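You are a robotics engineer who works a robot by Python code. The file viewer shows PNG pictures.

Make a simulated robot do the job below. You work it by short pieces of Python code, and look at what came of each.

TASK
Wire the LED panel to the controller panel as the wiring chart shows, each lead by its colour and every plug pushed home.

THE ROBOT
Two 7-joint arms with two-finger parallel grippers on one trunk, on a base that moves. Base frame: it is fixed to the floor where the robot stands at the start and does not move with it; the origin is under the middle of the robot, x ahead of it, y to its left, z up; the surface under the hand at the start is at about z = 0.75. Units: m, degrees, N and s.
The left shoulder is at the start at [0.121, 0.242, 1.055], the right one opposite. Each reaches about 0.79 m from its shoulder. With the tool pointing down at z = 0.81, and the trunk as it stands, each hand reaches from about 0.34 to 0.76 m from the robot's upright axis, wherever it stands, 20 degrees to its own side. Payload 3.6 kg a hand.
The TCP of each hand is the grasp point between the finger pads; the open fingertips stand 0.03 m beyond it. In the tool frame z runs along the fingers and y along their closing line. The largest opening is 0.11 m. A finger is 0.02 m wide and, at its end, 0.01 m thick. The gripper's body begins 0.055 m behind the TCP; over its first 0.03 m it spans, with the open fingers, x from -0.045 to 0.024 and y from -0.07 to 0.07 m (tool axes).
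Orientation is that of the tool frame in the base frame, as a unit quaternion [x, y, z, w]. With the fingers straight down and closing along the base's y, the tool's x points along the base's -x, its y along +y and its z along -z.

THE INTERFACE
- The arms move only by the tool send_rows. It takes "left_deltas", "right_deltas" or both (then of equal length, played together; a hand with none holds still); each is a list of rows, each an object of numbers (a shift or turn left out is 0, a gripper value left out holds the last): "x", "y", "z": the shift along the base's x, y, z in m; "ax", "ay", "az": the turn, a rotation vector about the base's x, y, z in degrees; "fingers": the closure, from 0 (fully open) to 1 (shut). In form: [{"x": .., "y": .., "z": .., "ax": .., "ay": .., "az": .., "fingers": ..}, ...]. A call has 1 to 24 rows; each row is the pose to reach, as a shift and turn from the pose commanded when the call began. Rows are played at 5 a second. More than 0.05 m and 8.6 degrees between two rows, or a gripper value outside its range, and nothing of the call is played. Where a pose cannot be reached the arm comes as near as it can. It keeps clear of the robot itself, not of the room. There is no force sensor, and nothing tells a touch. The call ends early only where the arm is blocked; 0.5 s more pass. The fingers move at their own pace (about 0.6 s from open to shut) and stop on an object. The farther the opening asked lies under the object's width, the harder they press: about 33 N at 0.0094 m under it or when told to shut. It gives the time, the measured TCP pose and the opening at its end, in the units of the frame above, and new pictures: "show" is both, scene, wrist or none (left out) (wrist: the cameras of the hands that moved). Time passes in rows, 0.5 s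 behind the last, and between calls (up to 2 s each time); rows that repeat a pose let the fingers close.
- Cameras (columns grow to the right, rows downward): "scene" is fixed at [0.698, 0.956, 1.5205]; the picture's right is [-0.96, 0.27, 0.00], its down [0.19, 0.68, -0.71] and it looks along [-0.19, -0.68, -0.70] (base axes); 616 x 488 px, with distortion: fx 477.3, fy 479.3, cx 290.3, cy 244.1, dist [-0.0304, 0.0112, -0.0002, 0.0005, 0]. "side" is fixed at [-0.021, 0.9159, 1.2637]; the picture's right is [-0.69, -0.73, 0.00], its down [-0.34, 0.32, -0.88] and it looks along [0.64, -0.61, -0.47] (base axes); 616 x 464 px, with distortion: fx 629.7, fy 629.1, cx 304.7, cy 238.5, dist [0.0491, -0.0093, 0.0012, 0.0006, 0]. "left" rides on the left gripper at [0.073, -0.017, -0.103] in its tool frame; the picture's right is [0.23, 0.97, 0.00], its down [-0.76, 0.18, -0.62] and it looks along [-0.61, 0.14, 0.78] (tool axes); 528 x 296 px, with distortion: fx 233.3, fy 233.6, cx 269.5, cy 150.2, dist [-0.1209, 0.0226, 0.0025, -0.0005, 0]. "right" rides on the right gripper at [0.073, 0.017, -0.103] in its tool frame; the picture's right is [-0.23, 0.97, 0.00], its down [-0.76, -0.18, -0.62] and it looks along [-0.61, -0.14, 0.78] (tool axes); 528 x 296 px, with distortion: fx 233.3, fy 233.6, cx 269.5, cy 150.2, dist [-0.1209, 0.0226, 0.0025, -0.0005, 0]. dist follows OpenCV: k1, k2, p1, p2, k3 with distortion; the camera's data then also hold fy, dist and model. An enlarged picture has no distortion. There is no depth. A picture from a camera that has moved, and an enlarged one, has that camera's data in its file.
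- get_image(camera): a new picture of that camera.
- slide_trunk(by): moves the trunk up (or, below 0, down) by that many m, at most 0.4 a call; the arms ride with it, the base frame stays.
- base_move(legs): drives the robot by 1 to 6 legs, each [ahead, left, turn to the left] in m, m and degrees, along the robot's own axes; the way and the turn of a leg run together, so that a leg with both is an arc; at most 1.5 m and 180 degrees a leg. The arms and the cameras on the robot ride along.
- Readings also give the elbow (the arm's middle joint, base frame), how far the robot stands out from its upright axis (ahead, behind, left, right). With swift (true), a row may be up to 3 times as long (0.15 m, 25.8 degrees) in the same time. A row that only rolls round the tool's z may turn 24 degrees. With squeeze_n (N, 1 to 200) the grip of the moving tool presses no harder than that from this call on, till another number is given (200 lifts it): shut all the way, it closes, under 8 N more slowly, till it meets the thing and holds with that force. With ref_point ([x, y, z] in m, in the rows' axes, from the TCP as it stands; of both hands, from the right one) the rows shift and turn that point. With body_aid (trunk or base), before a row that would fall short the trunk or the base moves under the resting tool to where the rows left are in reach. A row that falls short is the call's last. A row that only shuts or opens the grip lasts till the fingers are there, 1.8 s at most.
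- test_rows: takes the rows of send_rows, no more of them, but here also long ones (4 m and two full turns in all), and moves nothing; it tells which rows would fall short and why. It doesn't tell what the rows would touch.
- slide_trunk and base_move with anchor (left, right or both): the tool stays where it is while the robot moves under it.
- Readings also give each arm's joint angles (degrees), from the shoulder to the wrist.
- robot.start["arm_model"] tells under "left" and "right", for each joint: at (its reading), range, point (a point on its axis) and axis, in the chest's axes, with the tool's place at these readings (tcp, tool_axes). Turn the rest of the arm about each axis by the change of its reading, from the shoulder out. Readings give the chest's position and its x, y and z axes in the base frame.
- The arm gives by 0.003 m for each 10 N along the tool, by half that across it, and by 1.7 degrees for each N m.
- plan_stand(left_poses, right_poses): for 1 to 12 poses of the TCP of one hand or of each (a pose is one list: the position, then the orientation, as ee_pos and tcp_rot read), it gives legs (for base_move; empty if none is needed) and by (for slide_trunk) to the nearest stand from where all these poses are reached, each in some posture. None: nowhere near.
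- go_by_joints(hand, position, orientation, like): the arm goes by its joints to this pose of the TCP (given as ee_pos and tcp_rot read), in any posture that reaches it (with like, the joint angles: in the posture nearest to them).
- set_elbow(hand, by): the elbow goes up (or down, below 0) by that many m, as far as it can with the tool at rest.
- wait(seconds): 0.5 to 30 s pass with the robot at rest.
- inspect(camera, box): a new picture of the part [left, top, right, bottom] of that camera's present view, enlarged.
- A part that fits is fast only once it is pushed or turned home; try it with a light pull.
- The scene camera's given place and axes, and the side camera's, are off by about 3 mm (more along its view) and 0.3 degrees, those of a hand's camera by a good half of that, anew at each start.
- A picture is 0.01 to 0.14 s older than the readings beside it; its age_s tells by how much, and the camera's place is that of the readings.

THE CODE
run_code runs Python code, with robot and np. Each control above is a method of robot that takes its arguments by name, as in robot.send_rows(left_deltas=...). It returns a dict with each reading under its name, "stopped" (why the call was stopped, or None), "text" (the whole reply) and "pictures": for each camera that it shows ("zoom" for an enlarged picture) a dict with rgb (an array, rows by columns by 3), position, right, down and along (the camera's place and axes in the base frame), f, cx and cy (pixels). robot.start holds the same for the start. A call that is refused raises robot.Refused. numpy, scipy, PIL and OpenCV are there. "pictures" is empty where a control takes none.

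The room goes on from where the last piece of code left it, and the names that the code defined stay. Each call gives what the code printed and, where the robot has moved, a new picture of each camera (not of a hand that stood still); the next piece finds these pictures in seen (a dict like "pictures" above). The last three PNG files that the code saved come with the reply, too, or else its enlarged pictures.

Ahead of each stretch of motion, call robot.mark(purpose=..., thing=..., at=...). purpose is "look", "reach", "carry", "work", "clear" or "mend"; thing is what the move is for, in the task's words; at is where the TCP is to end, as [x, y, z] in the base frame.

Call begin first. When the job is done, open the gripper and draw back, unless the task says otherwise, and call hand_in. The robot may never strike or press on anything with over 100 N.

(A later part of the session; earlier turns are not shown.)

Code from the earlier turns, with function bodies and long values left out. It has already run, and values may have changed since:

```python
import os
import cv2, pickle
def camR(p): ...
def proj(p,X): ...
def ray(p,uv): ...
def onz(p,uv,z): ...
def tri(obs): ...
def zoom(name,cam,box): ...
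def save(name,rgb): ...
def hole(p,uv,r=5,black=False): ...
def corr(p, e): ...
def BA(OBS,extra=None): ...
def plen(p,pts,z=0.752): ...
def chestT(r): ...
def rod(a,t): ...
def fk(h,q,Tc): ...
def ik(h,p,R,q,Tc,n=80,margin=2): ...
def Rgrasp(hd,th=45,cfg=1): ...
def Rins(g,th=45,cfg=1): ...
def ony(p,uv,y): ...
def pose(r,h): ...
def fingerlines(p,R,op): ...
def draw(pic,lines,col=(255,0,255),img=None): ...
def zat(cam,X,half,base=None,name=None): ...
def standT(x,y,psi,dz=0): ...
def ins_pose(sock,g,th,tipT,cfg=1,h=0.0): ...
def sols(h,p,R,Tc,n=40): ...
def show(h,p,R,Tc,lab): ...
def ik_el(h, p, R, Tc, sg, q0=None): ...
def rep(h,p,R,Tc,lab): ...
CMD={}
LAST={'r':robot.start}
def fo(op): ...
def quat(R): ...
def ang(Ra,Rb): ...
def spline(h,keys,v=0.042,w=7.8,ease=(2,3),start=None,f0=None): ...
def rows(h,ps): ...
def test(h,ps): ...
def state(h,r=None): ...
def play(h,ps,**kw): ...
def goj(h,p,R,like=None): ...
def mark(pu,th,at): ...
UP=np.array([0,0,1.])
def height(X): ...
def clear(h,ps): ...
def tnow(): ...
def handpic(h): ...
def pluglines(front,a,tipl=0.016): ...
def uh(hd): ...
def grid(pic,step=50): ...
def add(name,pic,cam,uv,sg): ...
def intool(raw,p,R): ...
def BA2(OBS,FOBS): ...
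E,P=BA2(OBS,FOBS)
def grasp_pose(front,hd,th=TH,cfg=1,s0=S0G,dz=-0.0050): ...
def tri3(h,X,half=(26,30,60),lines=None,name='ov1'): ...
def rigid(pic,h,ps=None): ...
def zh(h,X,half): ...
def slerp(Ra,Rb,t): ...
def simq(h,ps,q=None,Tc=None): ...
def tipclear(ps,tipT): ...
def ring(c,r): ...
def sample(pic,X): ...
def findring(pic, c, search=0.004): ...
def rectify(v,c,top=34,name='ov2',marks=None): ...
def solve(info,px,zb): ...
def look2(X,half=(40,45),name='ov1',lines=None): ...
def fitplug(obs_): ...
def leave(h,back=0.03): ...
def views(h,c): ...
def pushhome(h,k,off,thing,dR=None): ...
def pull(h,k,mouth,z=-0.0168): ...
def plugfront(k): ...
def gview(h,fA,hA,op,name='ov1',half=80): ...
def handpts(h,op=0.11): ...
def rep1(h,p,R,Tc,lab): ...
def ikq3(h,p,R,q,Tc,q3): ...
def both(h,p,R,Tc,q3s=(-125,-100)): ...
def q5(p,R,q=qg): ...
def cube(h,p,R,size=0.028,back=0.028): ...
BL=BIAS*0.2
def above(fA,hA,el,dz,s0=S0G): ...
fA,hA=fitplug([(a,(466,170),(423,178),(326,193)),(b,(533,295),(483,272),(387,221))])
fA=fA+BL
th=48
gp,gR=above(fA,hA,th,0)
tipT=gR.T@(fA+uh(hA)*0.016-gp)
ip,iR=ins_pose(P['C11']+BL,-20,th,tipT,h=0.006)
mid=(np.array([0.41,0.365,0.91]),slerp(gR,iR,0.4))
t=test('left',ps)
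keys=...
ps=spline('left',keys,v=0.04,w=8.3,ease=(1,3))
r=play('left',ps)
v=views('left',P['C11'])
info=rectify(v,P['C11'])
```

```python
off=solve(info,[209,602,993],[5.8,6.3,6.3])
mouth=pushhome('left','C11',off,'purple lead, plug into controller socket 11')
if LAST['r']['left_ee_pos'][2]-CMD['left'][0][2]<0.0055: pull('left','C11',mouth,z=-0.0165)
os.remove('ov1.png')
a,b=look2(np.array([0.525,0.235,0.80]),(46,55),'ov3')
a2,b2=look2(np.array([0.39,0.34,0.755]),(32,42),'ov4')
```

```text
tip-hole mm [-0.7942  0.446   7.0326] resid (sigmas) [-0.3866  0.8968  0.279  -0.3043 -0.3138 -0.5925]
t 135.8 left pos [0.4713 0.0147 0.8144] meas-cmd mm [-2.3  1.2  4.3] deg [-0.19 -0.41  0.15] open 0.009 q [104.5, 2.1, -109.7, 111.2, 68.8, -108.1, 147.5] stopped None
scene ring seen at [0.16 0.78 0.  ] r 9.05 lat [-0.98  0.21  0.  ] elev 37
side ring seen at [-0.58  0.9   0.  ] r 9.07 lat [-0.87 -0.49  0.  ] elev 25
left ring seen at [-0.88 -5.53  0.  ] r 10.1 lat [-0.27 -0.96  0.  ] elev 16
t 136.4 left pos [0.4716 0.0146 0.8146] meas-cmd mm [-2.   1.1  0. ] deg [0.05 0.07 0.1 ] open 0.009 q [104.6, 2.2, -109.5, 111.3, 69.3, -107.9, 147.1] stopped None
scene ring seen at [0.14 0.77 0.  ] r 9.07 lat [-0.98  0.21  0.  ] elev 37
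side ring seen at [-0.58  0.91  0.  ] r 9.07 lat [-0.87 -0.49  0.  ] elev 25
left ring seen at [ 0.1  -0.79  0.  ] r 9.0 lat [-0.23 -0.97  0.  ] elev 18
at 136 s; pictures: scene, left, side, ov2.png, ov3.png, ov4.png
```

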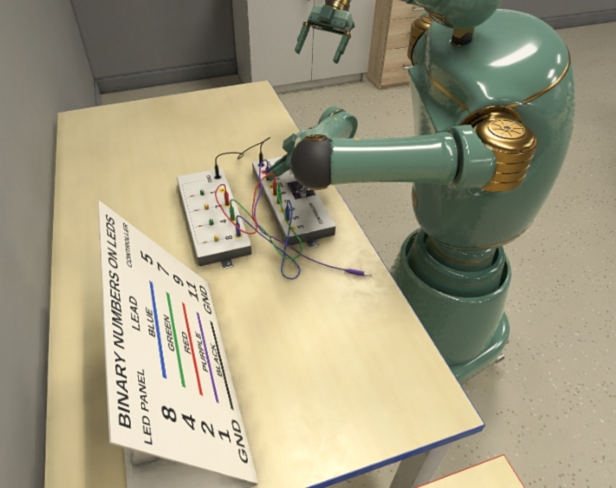

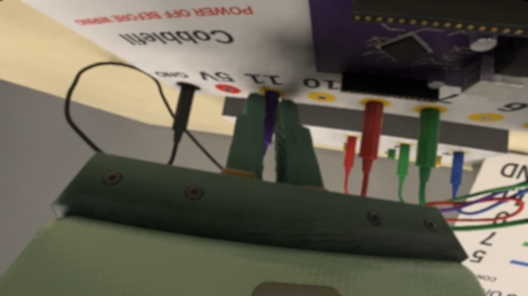

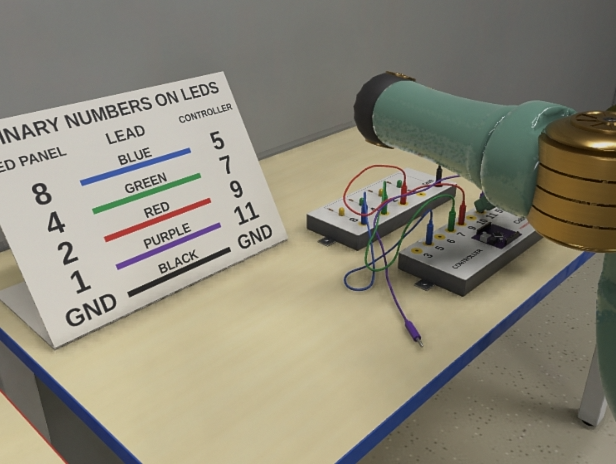

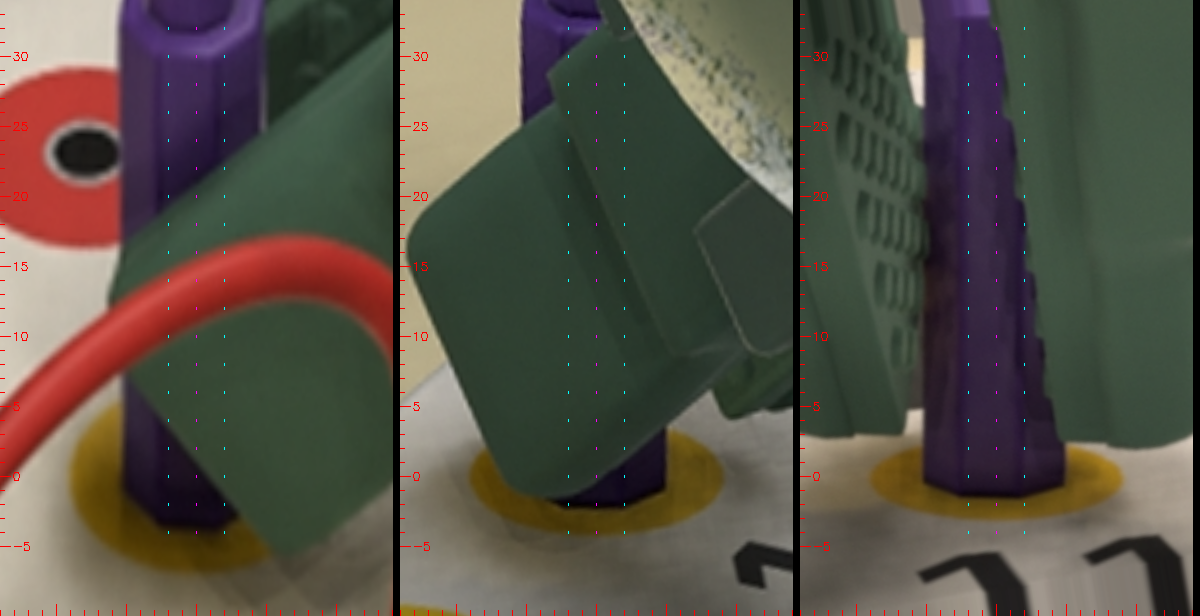

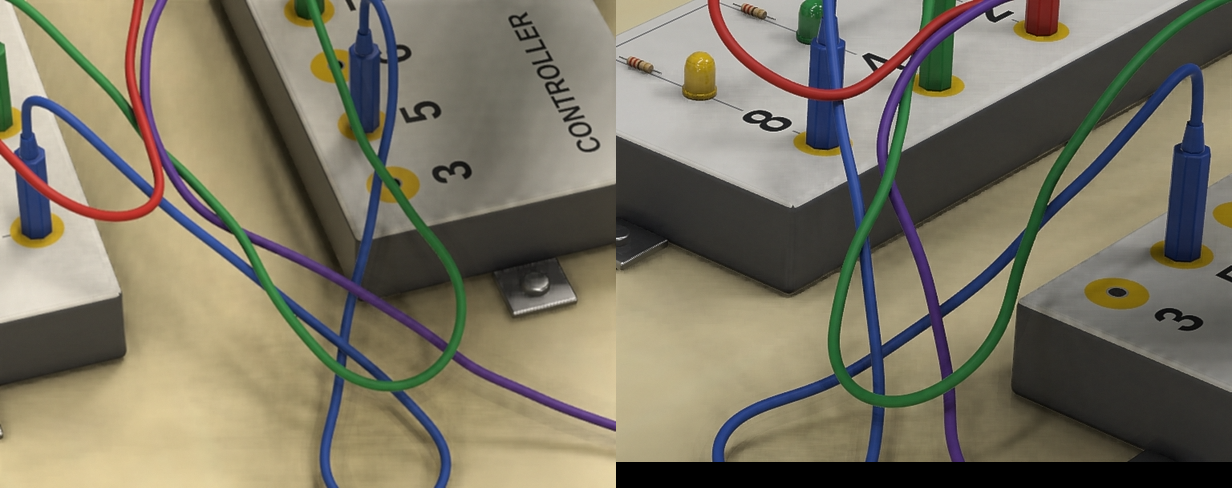

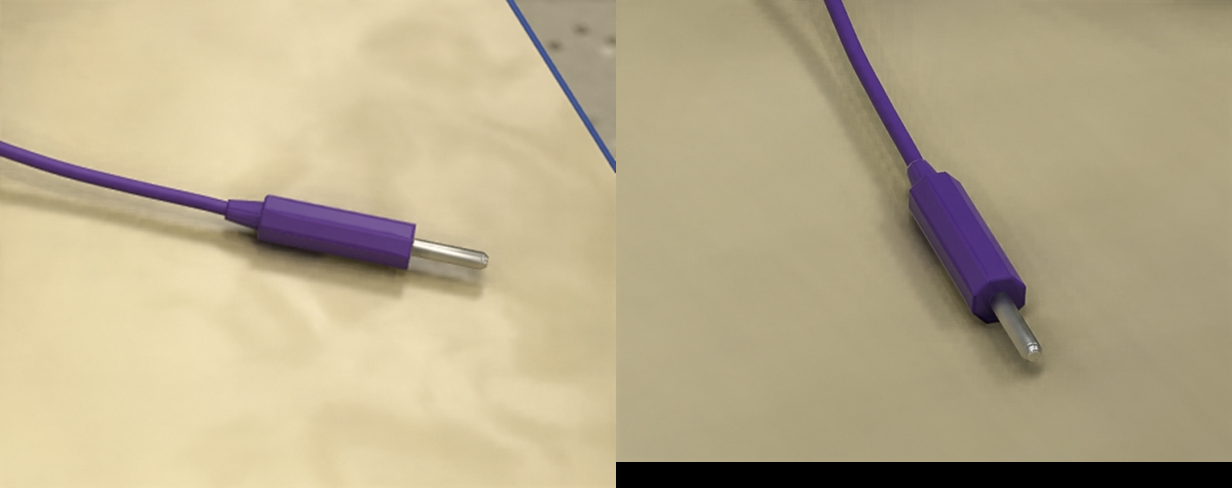

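```python
o=[(a2,(488,260),(412,246),(262,219)),(b2,(418,352),(383,301),(316,192))]
fA,hA=fitplug(o)
for i in (1,2,3): print(tri([(o[0][0],o[0][i]),(o[1][0],o[1][i])]))
for nm,qa,qb in [('green apex',(392,386),(275,401)),('red apex',(125,215),(205,95))]: print(nm,tri([(a,qa),(b,qb)]))
fA=fA+BL+np.array([0.001,-0.0008,0])
th=46;gp,gR=above(fA,hA,th,0)
p0,R0,u=leave('left');f0=fo(0.022);f=fo(0.026)
keys=[(p0-u*0.025+UP*0.03,R0,f),(p0-u*0.04+UP*0.11,slerp(R0,gR,0.1),f),(np.array([0.42,0.2,0.945]),slerp(R0,Rgrasp(hA,80),0.8),f),above(fA,hA,64,0.10)+(f,),above(fA,hA,51,0.03)+(f,),(gp,gR,f)]
ps=spline('left',keys,v=0.044,w=8.3,f0=f,ease=(2,4));print(len(ps),clear('left',ps));print(simq('left',ps)[::2]);print(test('left',ps))
print([round(float((handpts('left',.02)@R.T+p)[:,2].min()),3) for p,R,_ in ps]);print(np.array([p for p,_,_ in ps])[::2])
```

```text
front [0.3668 0.3467] heading 149.7 resid px [ 0.9 -0.  -0.  -0.9 -0.8 -3.   0.4  3.8 -0.8 -2.1 -1.8  0.3]
(array([0.3523, 0.3554, 0.7558]), [np.float64(0.00023475673203860877), np.float64(0.0002347567320387026)])
(array([0.3667, 0.3466, 0.7549]), [np.float64(6.106850858044789e-06), np.float64(6.106850858106227e-06)])
(array([0.396 , 0.3297, 0.7551]), [np.float64(0.0004698705372487497), np.float64(0.0004698705372487431)])
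green apex (array([0.5064, 0.271 , 0.7664]), [np.float64(0.0020109451138948576), np.float64(0.0020109451138947813)])
red apex (array([0.5811, 0.2199, 0.816 ]), [np.float64(0.0025169985534668903), np.float64(0.0025169985534668495)])
16 [15, 39, 65, 90, 101, 106, 122, 120, 112, 129, 108, 80, 48, 23, 7, 0]
[[ 106    2 -108  113   72 -110  148    1]
 [ 114    4 -100  118   90 -113  148    1]
 [ 119   15  -91  124  110 -110  135    1]
 [ 119   28  -88  127  128 -110  121    1]
 [ 118   41  -90  129  144 -114  111    1]
 [ 114   51  -96  129  153 -120  103    1]
 [ 106   50 -103  121  154 -123   98    1]
 [ 100   45 -106  112  154 -124   95    1]]
every row is in reach
[0.798, 0.823, 0.863, 0.888, 0.898, 0.903, 0.905, 0.904, 0.895, 0.879, 0.858, 0.83, 0.799, 0.774, 0.758, 0.749]
[[0.4656 0.0165 0.8259]
 [0.4418 0.0258 0.8917]
 [0.431  0.0841 0.9299]
 [0.4234 0.1568 0.9372]
 [0.4119 0.2324 0.9262]
 [0.3962 0.3054 0.8897]
 [0.3938 0.331  0.8289]
 [0.397  0.3291 0.7864]]
at 136 s; pictures: scene, side
```

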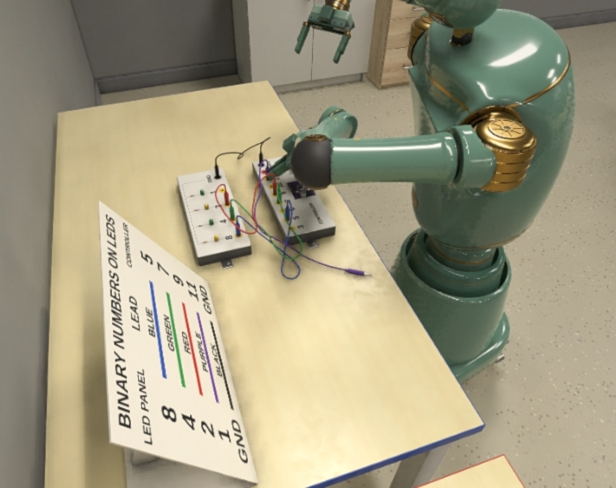

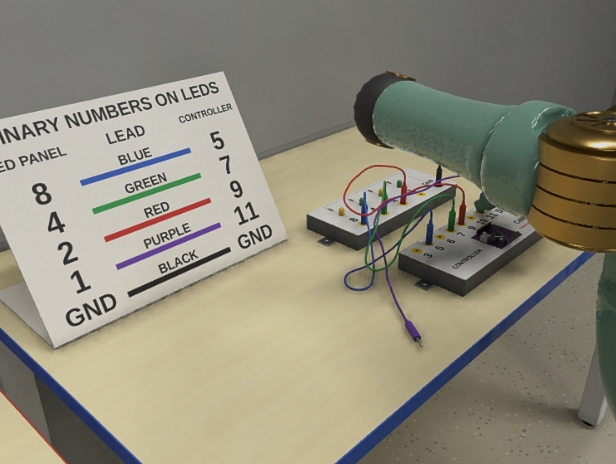

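```python
mark('clear','purple lead, plug in controller socket 11',keys[0][0])
play('left',[(p0,R0,f)])
mark('reach','purple lead, second plug',gp)
r=play('left',ps)
v=gview('left',fA,hA,0.026)
```

```text
t 137.0 left pos [0.4734 0.0133 0.8139] meas-cmd mm [-0.2 -0.2 -0.7] deg [0.03 0.22 0.21] open 0.026 q [104.7, 2.3, -109.3, 111.1, 69.4, -107.6, 146.7] stopped None
t 140.7 left pos [0.3987 0.3298 0.7781] meas-cmd mm [1.1 1.  0.2] deg [-0.1   0.18  0.24] open 0.0262 q [98.8, 44.2, -106.7, 110.5, 154.2, -124.1, 93.3] stopped None
at 141 s; pictures: scene, left, side, ov1.png
```

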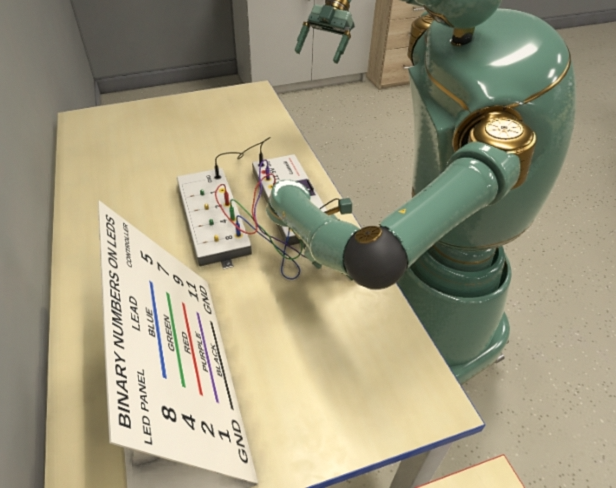

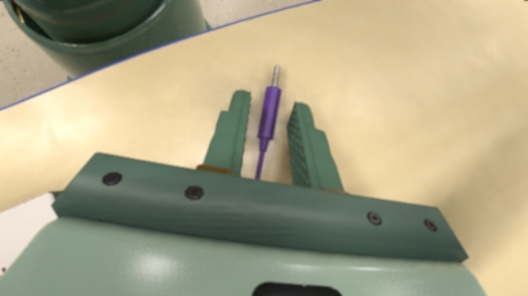

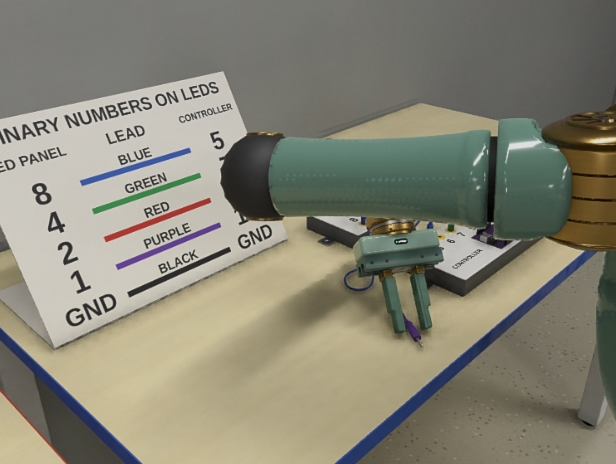

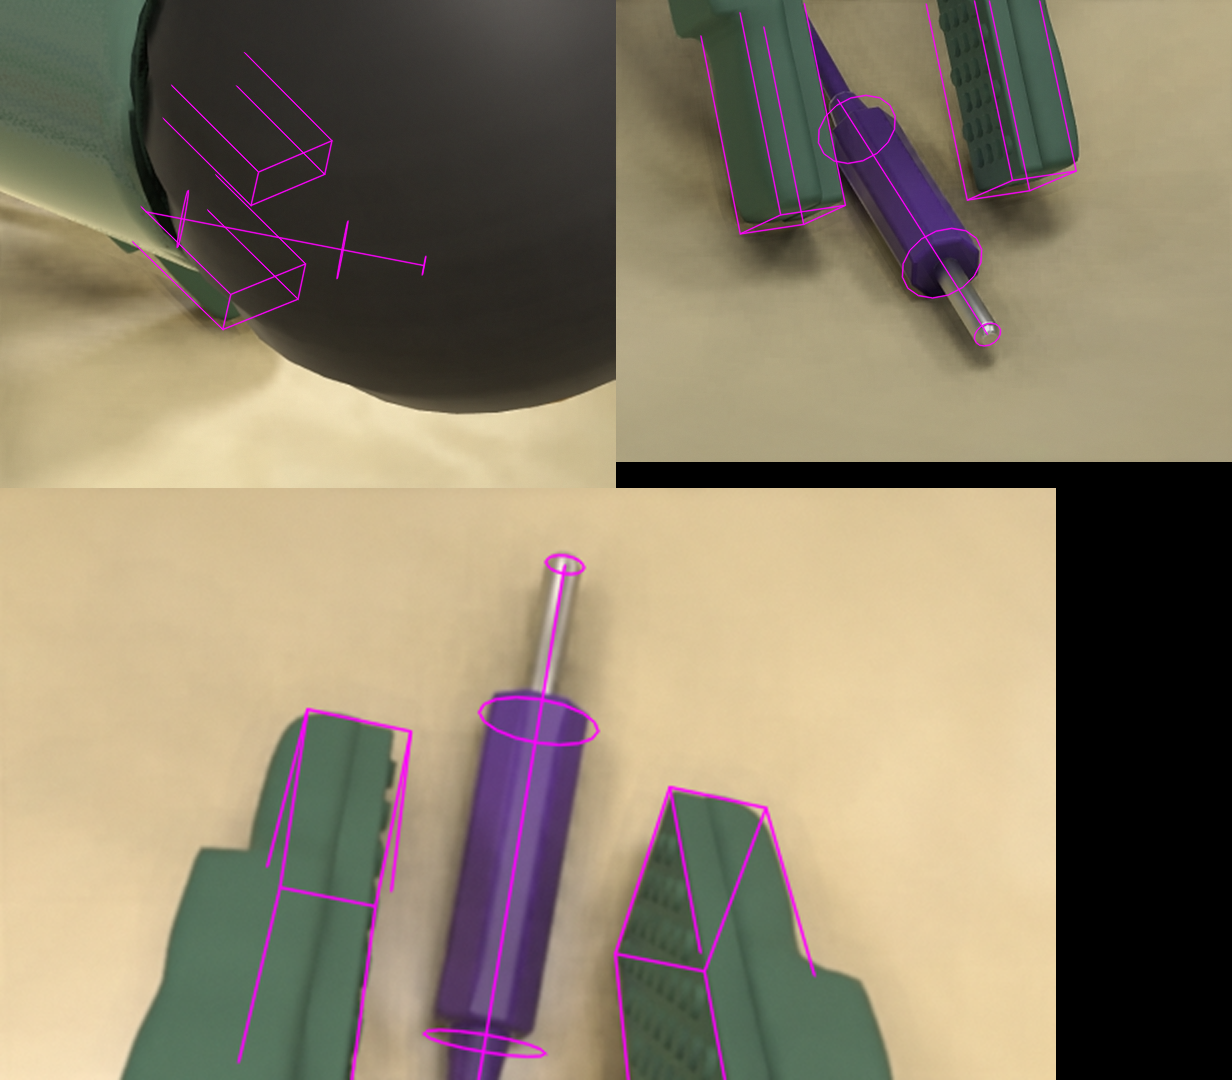

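```python
r=play('left',[(gp,gR,1.0)]);assert 0.008<r['left_opening']<0.0115
tipT=gR.T@(fA+uh(hA)*0.018-gp)
ip,iR=ins_pose(P['L1']+BL,10,th,tipT,h=0.006)
Rm=Rgrasp(148,80)
keys=[above(fA,hA,52,0.04)+(1,),(np.array([0.46,0.365,0.86]),Rgrasp(145,60),1),(np.array([0.54,0.36,0.89]),Rgrasp(142,68),1),(np.array([0.535,0.30,0.985]),Rm,1)]
ps=spline('left',keys,v=0.036,w=8.3,ease=(2,1));t=test('left',ps);print(len(ps),t,clear('left',ps));print(simq('left',ps)[::2]);assert t=='every row is in reach'
mark('carry','purple lead, plug round the green loop to LED socket 1',ip)
r=play('left',ps)
a,b=look2(np.array([0.53,0.2,0.84]),(90,120),'ov1')
```

```text
t 141.3 left pos [0.3977 0.3283 0.7784] meas-cmd mm [ 0.1 -0.5  0.5] deg [-0.03  0.21  0.07] open 0.0089 q [98.9, 44.2, -106.8, 110.4, 154.3, -124.2, 93.4] stopped None
10 every row is in reach [10, 32, 56, 72, 86, 102, 129, 158, 188, 203]
[[ 101   45 -106  113  154 -124   94    1]
 [ 108   51 -104  117  156 -128   93    1]
 [ 113   53 -101  110  157 -134   86    1]
 [ 117   50  -97  103  158 -136   82    1]
 [ 123   47  -94  102  160 -134   87    1]]
t 143.8 left pos [0.534  0.3011 0.9846] meas-cmd mm [-1.   1.1 -0.4] deg [ 0.08 -0.11 -0.08] open 0.0089 q [124.2, 46.6, -92.1, 102.0, 160.2, -134.0, 88.9] stopped None
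at 144 s; pictures: scene, left, side, ov1.png
```

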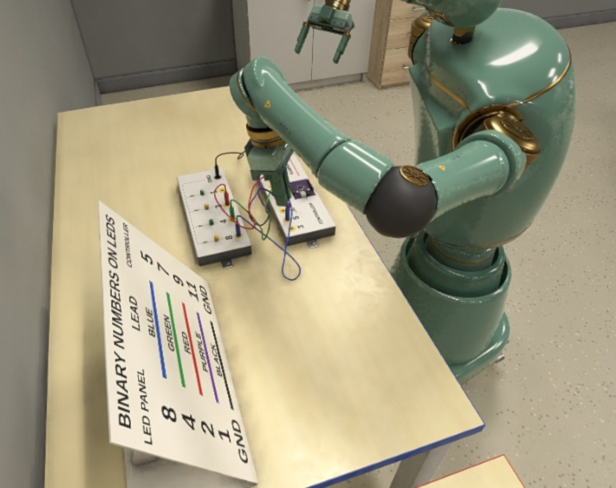

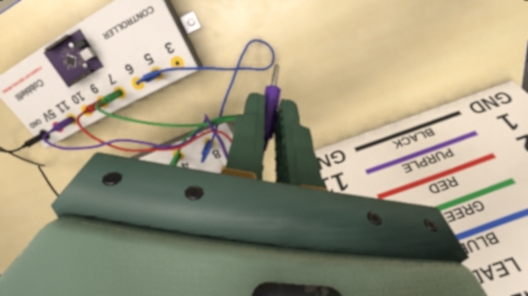

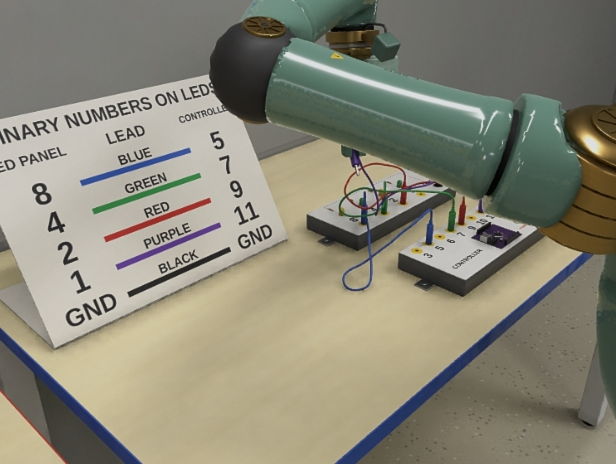

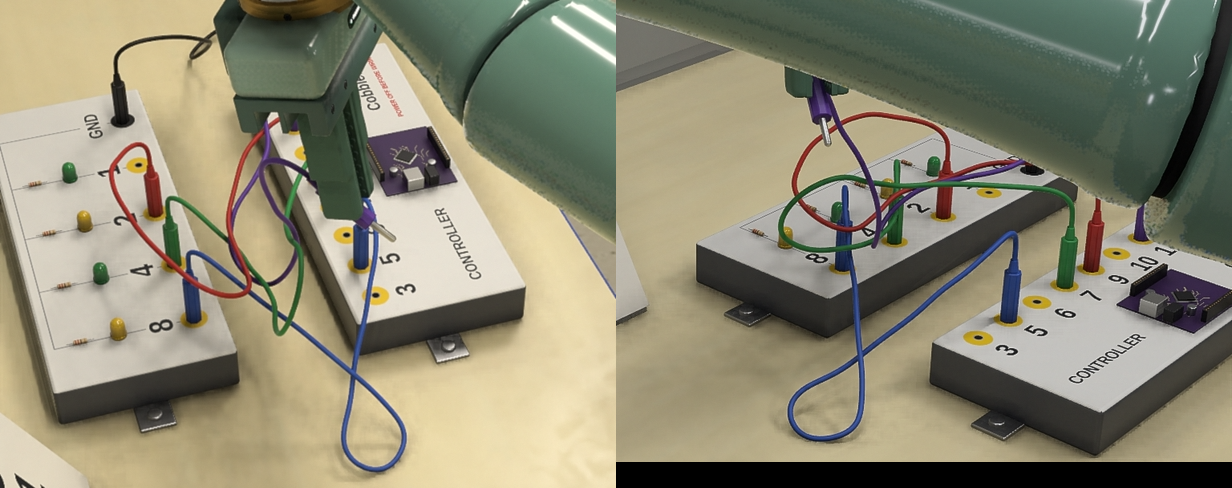

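```python
X=np.array([0.54,0.23,0.86])
a,b=look2(X,(50,65),'ov1')
c=zh('left',np.array([0.55,0.21,0.84]),75);save('ov2',cv2.resize(c['rgb'],None,fx=2,fy=2,interpolation=cv2.INTER_CUBIC))
```

```text
at 144 s; pictures: ov1.png, ov2.png
```

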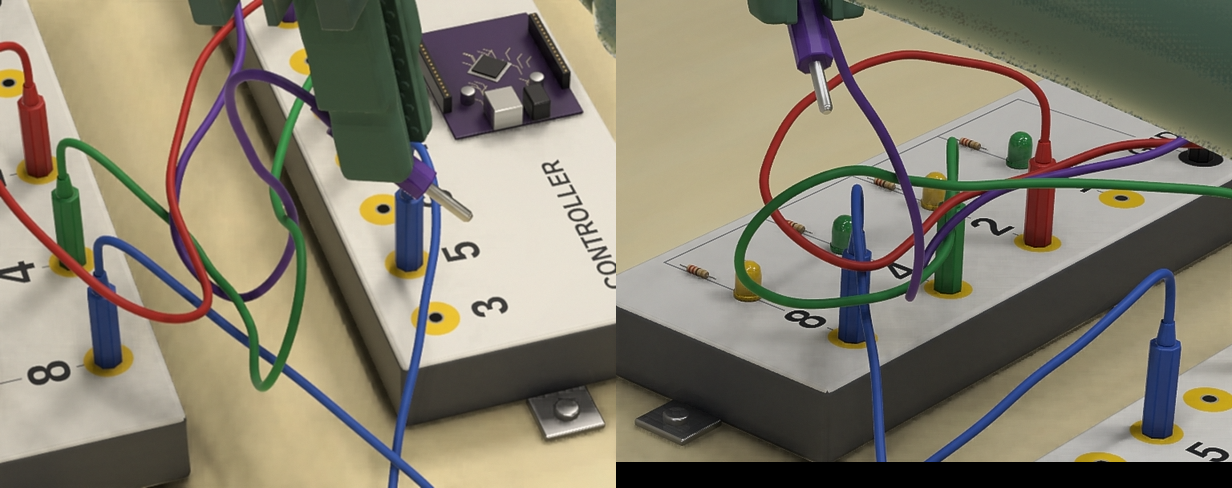

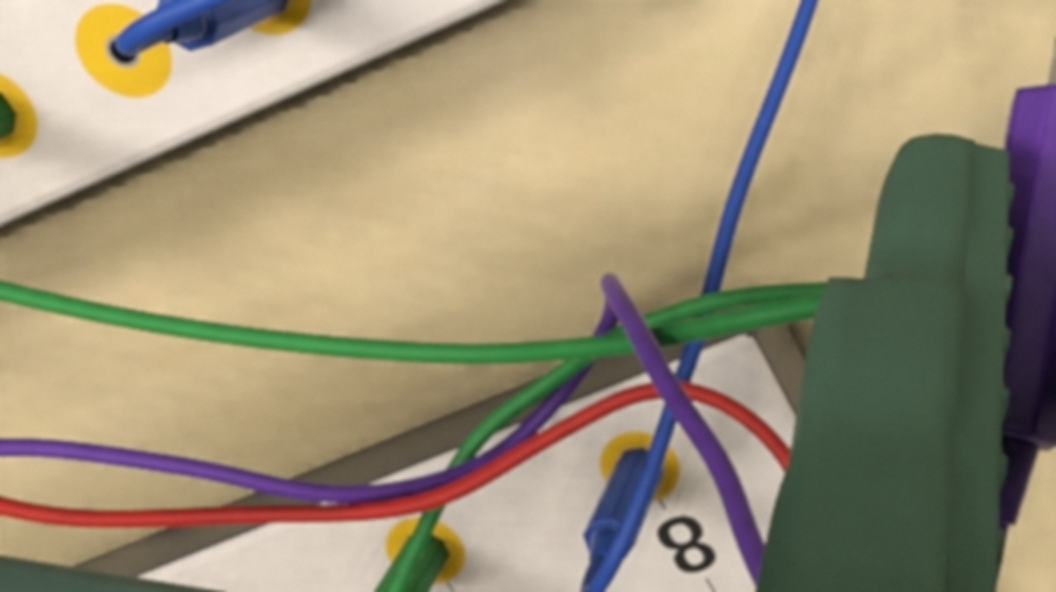

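```python
def dense(pl,n=200):
    pl=np.array(pl,float);s=np.r_[0,np.cumsum(np.linalg.norm(np.diff(pl,axis=0),axis=1))];t=np.linspace(0,s[-1],n);return np.c_[np.interp(t,s,pl[:,0]),np.interp(t,s,pl[:,1])]
def recon(pa,la,pb,lb):
    A=dense(la,60);B=dense(lb,160);ra=[ray(pa,q) for q in A];rb=[ray(pb,q) for q in B]
    D=np.array([[abs((oa-ob)@np.cross(va,vb))/np.linalg.norm(np.cross(va,vb)) for ob,vb in rb] for oa,va in ra])
    Cc=D.copy();Bk=np.zeros(D.shape,int)
    for i in range(1,len(A)):
        for j in range(len(B)):
            lo=max(0,j-9);k=lo+np.argmin(Cc[i-1,lo:j+1]);Cc[i,j]+=Cc[i-1,k];Bk[i,j]=k
    j=np.argmin(Cc[-1]);js=[j]
    for i in range(len(A)-1,0,-1): j=Bk[i,j];js.append(j)
    return np.array([np.r_[tri([(pa,A[i]),(pb,B[j])])[0],D[i,j]] for i,j in enumerate(js[::-1])])
sh=lambda l:[(x-616,y) for x,y in l]
print('green\n',recon(a,[(63,175),(65,145),(100,157),(165,215),(200,262),(238,297),(255,345),(254,372),(263,387),(280,365),(297,300),(300,245),(280,205),(280,150),(305,90)],b,sh([(953,175),(952,140),(953,200),(948,255),(920,288),(850,300),(790,303),(752,285),(740,250),(757,212),(800,183),(860,170),(930,185),(1050,182),(1150,186),(1230,191)]))[::4])
print('red\n',recon(a,[(2,188),(50,258),(110,303),(170,319),(203,308),(203,280),(180,235),(173,190),(188,120),(203,60),(235,20)],b,sh([(850,75),(795,112),(767,170),(780,220),(830,257),(870,266),(905,245),(950,205),(1030,177),(1100,150),(1170,143)]))[::6])
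print('purple\n',recon(a,[(240,15),(233,70),(200,130),(178,190),(182,250),(215,292),(248,297),(282,268),(294,230),(275,185),(240,140),(231,95),(250,75)],b,sh([(1185,143),(1110,166),(1030,186),(970,212),(930,255),(910,298),(918,270),(918,220),(900,160),(865,100),(835,50)]))[::5])
```

```text
green
 [[0.6087 0.1331 0.8276 0.0024]
 [0.6027 0.1404 0.842  0.0005]
 [0.5914 0.1538 0.8401 0.0004]
 [0.5818 0.165  0.833  0.0007]
 [0.5737 0.1755 0.8235 0.0003]
 [0.5671 0.1939 0.8212 0.0002]
 [0.5619 0.219  0.8261 0.0002]
 [0.5638 0.2489 0.8328 0.0005]
 [0.5659 0.2771 0.8449 0.    ]
 [0.5614 0.2898 0.8744 0.0008]
 [0.5553 0.2811 0.8843 0.0006]
 [0.5501 0.2636 0.8869 0.0004]
 [0.5475 0.2275 0.8742 0.0003]
 [0.5411 0.1958 0.8662 0.0005]
 [0.5305 0.1684 0.8615 0.0005]]
red
 [[0.6353 0.1792 0.8638 0.0001]
 [0.6284 0.2017 0.8596 0.0003]
 [0.6187 0.2204 0.855  0.0003]
 [0.6048 0.2305 0.847  0.    ]
 [0.5886 0.2452 0.8518 0.0004]
 [0.5733 0.2083 0.8329 0.    ]
 [0.576  0.1832 0.8364 0.    ]
 [0.5708 0.1593 0.842  0.0003]
 [0.561  0.1358 0.8471 0.0002]
 [0.5496 0.1109 0.851  0.    ]]
purple
 [[0.5331 0.0966 0.8548 0.0028]
 [0.5407 0.1188 0.8515 0.0001]
 [0.5534 0.1366 0.8468 0.0004]
 [0.565  0.1535 0.8414 0.0002]
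 [0.5731 0.1697 0.8337 0.0003]
 [0.5745 0.1849 0.8239 0.0002]
 [0.5668 0.2021 0.819  0.0004]
 [0.5534 0.2175 0.8336 0.0006]
 [0.5454 0.2271 0.8588 0.0003]
 [0.5502 0.236  0.888  0.0001]
 [0.562  0.2516 0.9213 0.0002]
 [0.5658 0.2424 0.9249 0.0136]]
at 144 s; pictures: none, as the robot has not moved
```

```python
keys=[(np.array([0.46,0.35,0.92]),Rgrasp(155,72),1),(np.array([0.45,0.372,0.81]),Rgrasp(163,58),1),(np.array([0.53,0.385,0.805]),Rgrasp(163,58),1),(np.array([0.60,0.37,0.81]),Rgrasp(160,60),1)]
ps=spline('left',keys,v=0.032,w=8.3,ease=(2,2));t=test('left',ps);print(len(ps),t,clear('left',ps),tipclear(ps,tipT));print(simq('left',ps)[::2]);assert t=='every row is in reach'
assert min(clear('left',ps))>15 and min(tipclear(ps,tipT))>12
mark('mend','purple lead, free its cable from the green loop',keys[-1][0])
r=play('left',ps)
a,b=look2(np.array([0.54,0.25,0.80]),(70,95),'ov1')
```

```text
13 every row is in reach [197, 184, 163, 139, 113, 84, 53, 30, 26, 26, 27, 28, 29] [181 169 149 128 104  77  49  28  24  23  24  25  25]
[[ 124   47  -93  103  160 -133   90    1]
 [ 121   53  -95  112  159 -131   93    1]
 [ 115   58  -97  117  156 -127   95    1]
 [ 106   58 -100  113  151 -124   93    1]
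 [ 103   53 -100   97  152 -127   85    1]
 [ 103   45  -99   79  153 -132   78    1]
 [ 102   40  -99   69  153 -135   73    1]]
t 146.8 left pos [0.5998 0.3719 0.81  ] meas-cmd mm [-0.2  1.9  0. ] deg [0.05 0.12 0.08] open 0.0089 q [103.4, 40.4, -100.1, 69.2, 153.3, -133.9, 72.6] stopped None
at 147 s; pictures: scene, left, side, ov1.png
```

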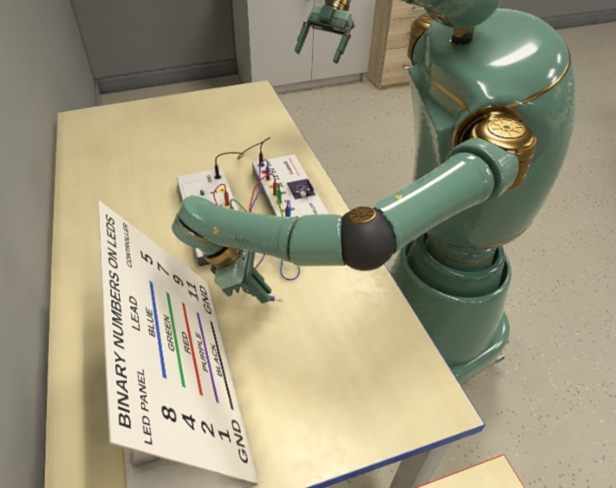

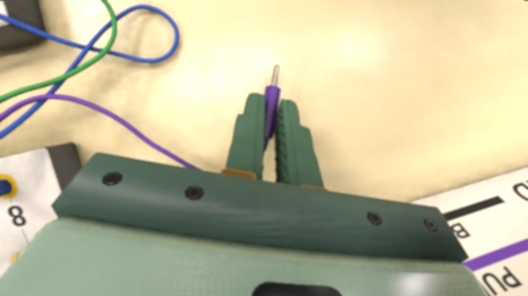

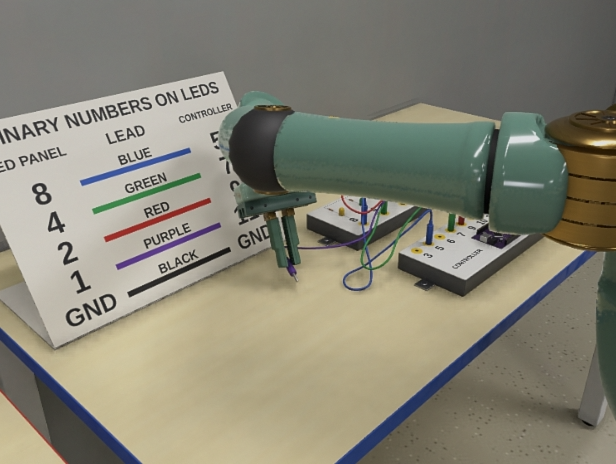

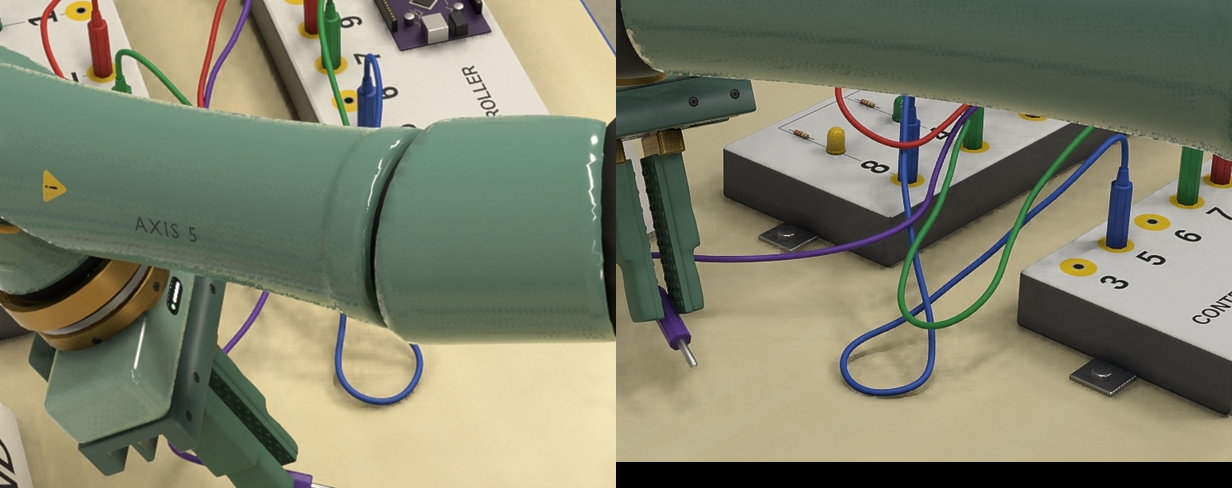

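```python
Rn=CMD['left'][1]
keys=[(np.array([0.58,0.365,0.88]),slerp(Rn,iR,0.14),1),(np.array([0.515,0.33,0.99]),slerp(Rn,iR,0.45),1),(np.array([0.54,0.15,1.01]),slerp(Rn,iR,0.9),1),(ip+[0,0,0.12],iR,1),(ip+UP*0.045,iR,1),(ip,iR,1)]
ps=spline('left',keys,v=0.042,w=8.3,ease=(2,3));print(len(ps),clear('left',ps));print(np.array([p+R@tipT for p,R,_ in ps])[::2]);print(simq('left',ps)[::2]);print(test('left',ps+[(ip-UP*0.027,iR,1)]))
print('camera housing at seat',np.array(cube('left',ip-UP*0.024,iR,0.024,0.024)[:2]).reshape(-1,3).round(3)[[0,1,2,3,5,6]])
print('rail',[ip-UP*0.024+iR@np.array([.024,y,-.055]) for y in(-.058,.058)])
```

```text
18 [41, 67, 105, 141, 174, 196, 209, 217, 206, 201, 193, 187, 158, 132, 92, 61, 40, 30]
[[0.5543 0.3839 0.787 ]
 [0.5372 0.3717 0.8434]
 [0.5124 0.3455 0.9042]
 [0.5145 0.2868 0.9358]
 [0.5384 0.2073 0.9458]
 [0.5678 0.1269 0.9418]
 [0.599  0.0536 0.9171]
 [0.6139 0.0197 0.8506]
 [0.6139 0.0197 0.7989]]
[[ 105   42 -100   74  152 -132   75    1]
 [ 114   50  -99   93  150 -128   87    1]
 [ 126   55  -97  111  146 -124  103    1]
 [ 131   48  -96  119  137 -118  120    1]
 [ 133   33  -98  117  125 -116  137    1]
 [ 132   17 -101  107  115 -116  147    1]
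 [ 126    3 -103   91  106 -114  147    1]
 [ 117   -4 -106   81   95 -110  147    1]
 [ 112   -5 -110   79   89 -107  148    1]]
every row is in reach
camera housing at seat [[ 0.475 -0.036  0.827]
 [ 0.467 -0.014  0.823]
 [ 0.468 -0.009  0.847]
 [ 0.476 -0.032  0.851]
 [ 0.452 -0.044  0.83 ]
 [ 0.445 -0.021  0.826]]
rail [array([ 0.5464, -0.0511,  0.8381]), array([0.5262, 0.0631, 0.8381])]
at 147 s; pictures: scene, side
```

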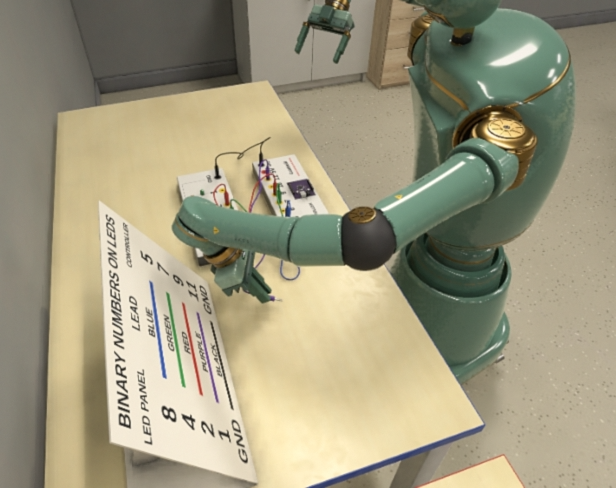

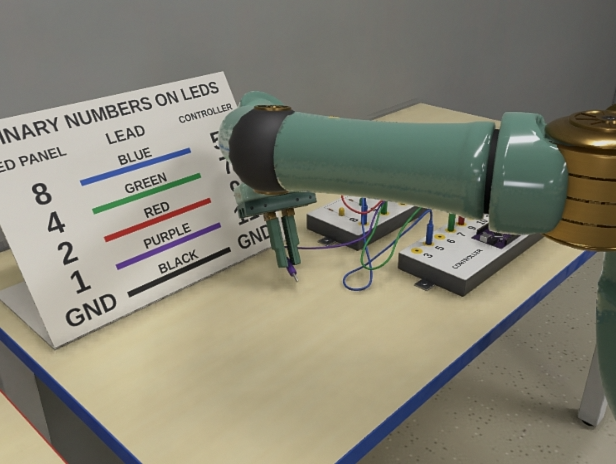

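```python
mark('carry','purple lead, plug to LED socket 1',ip)
r=play('left',ps)
v=views('left',P['L1']);info=rectify(v,P['L1'])
a,b=look2(np.array([0.56,0.13,0.82]),(80,105),'ov1')
```

```text
t 150.9 left pos [0.5911 0.0163 0.8406] meas-cmd mm [-0.6  0.5 -0.6] deg [-0.18 -0.14  0.15] open 0.0089 q [110.0, -4.8, -110.2, 79.6, 87.5, -106.3, 149.0] stopped None
scene ring seen at [-0.05  0.36  0.  ] r 9.02 lat [-1.    0.09  0.  ] elev 38
side ring seen at [-0.69  0.75  0.  ] r 9.05 lat [-0.82 -0.58  0.  ] elev 24
left ring seen at [-0.26 -1.04  0.  ] r 8.99 lat [ 0.28 -0.96  0.  ] elev 28
at 151 s; pictures: scene, left, side, ov2.png, ov1.png
```

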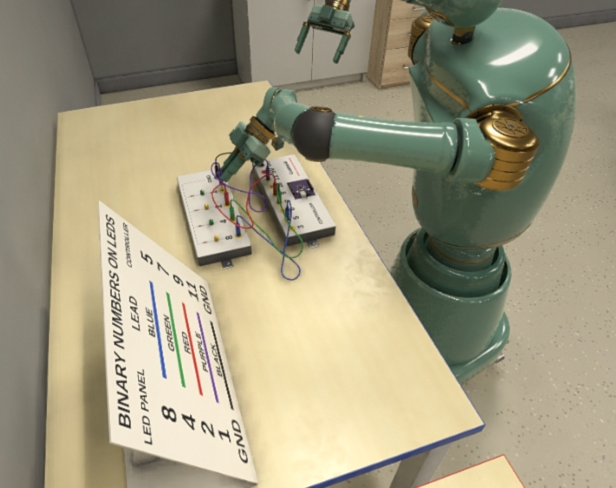

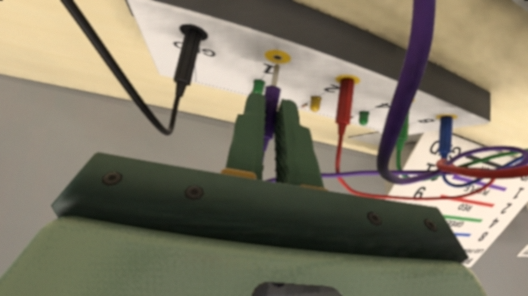

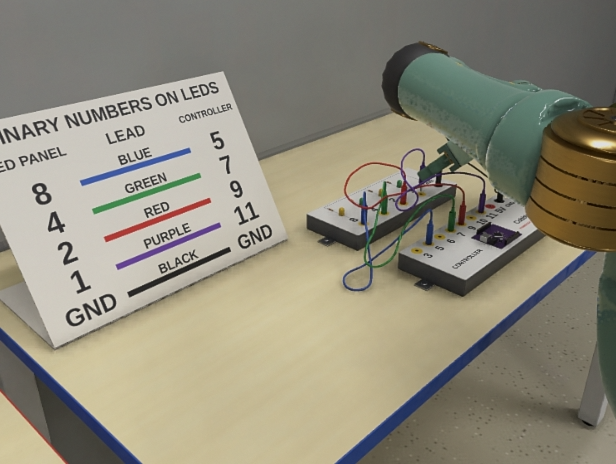

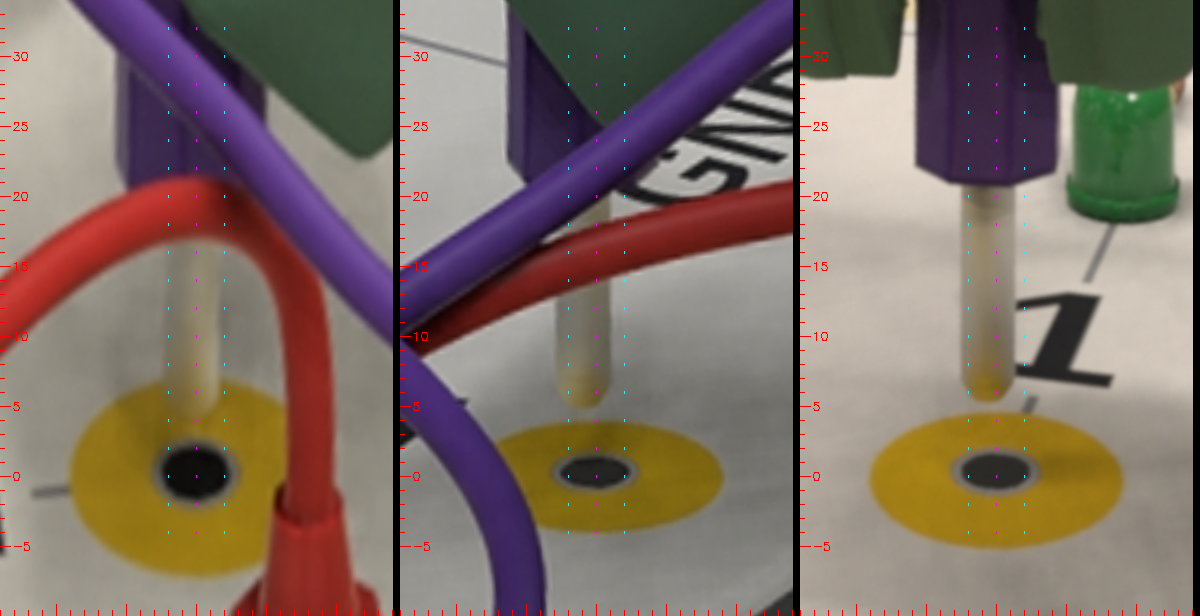

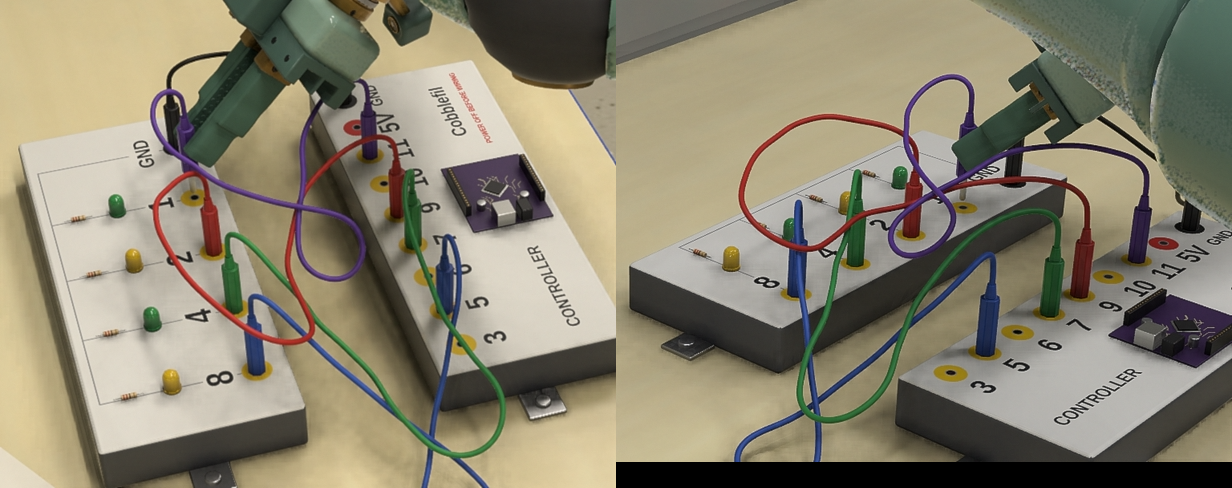

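```python
off=solve(info,[192,584,988.5],[3.8,4.8,5.2])
mouth=pushhome('left','L1',off,'purple lead, plug into LED socket 1')
if LAST['r']['left_ee_pos'][2]-CMD['left'][0][2]<0.0055: pull('left','L1',mouth,z=-0.0165)
a,b=look2(np.array([0.56,0.04,0.82]),(62,80),'ov3')
```

```text
tip-hole mm [0.4498 0.7253 5.3224] resid (sigmas) [-0.6366  0.4588  0.4701 -0.2134 -0.3405 -0.2454]
t 152.7 left pos [0.5909 0.0162 0.8185] meas-cmd mm [-0.3  1.2  3.7] deg [ 0.09 -0.33  0.12] open 0.0089 q [107.2, -6.0, -111.5, 77.5, 84.8, -105.1, 149.1] stopped None
scene ring seen at [-0.1   0.35  0.  ] r 9.08 lat [-1.    0.09  0.  ] elev 38
side ring seen at [-0.76  0.76  0.  ] r 9.03 lat [-0.82 -0.58  0.  ] elev 24
left ring seen at [-3.51 -4.43  0.  ] r 8.81 lat [ 0.27 -0.96  0.  ] elev 20
t 153.3 left pos [0.5913 0.0162 0.8188] meas-cmd mm [ 0.1  1.2 -0.5] deg [0.17 0.25 0.43] open 0.0089 q [107.4, -5.8, -111.3, 77.5, 85.3, -105.0, 148.7] stopped None
scene ring seen at [-0.07  0.37  0.  ] r 9.05 lat [-1.    0.09  0.  ] elev 38
side ring seen at [-0.7   0.77  0.  ] r 9.07 lat [-0.82 -0.58  0.  ] elev 24
left ring seen at [ 1.15 -0.59  0.  ] r 9.14 lat [ 0.28 -0.96  0.  ] elev 21
at 153 s; pictures: scene, left, side, ov1.png, ov2.png, ov3.png
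```

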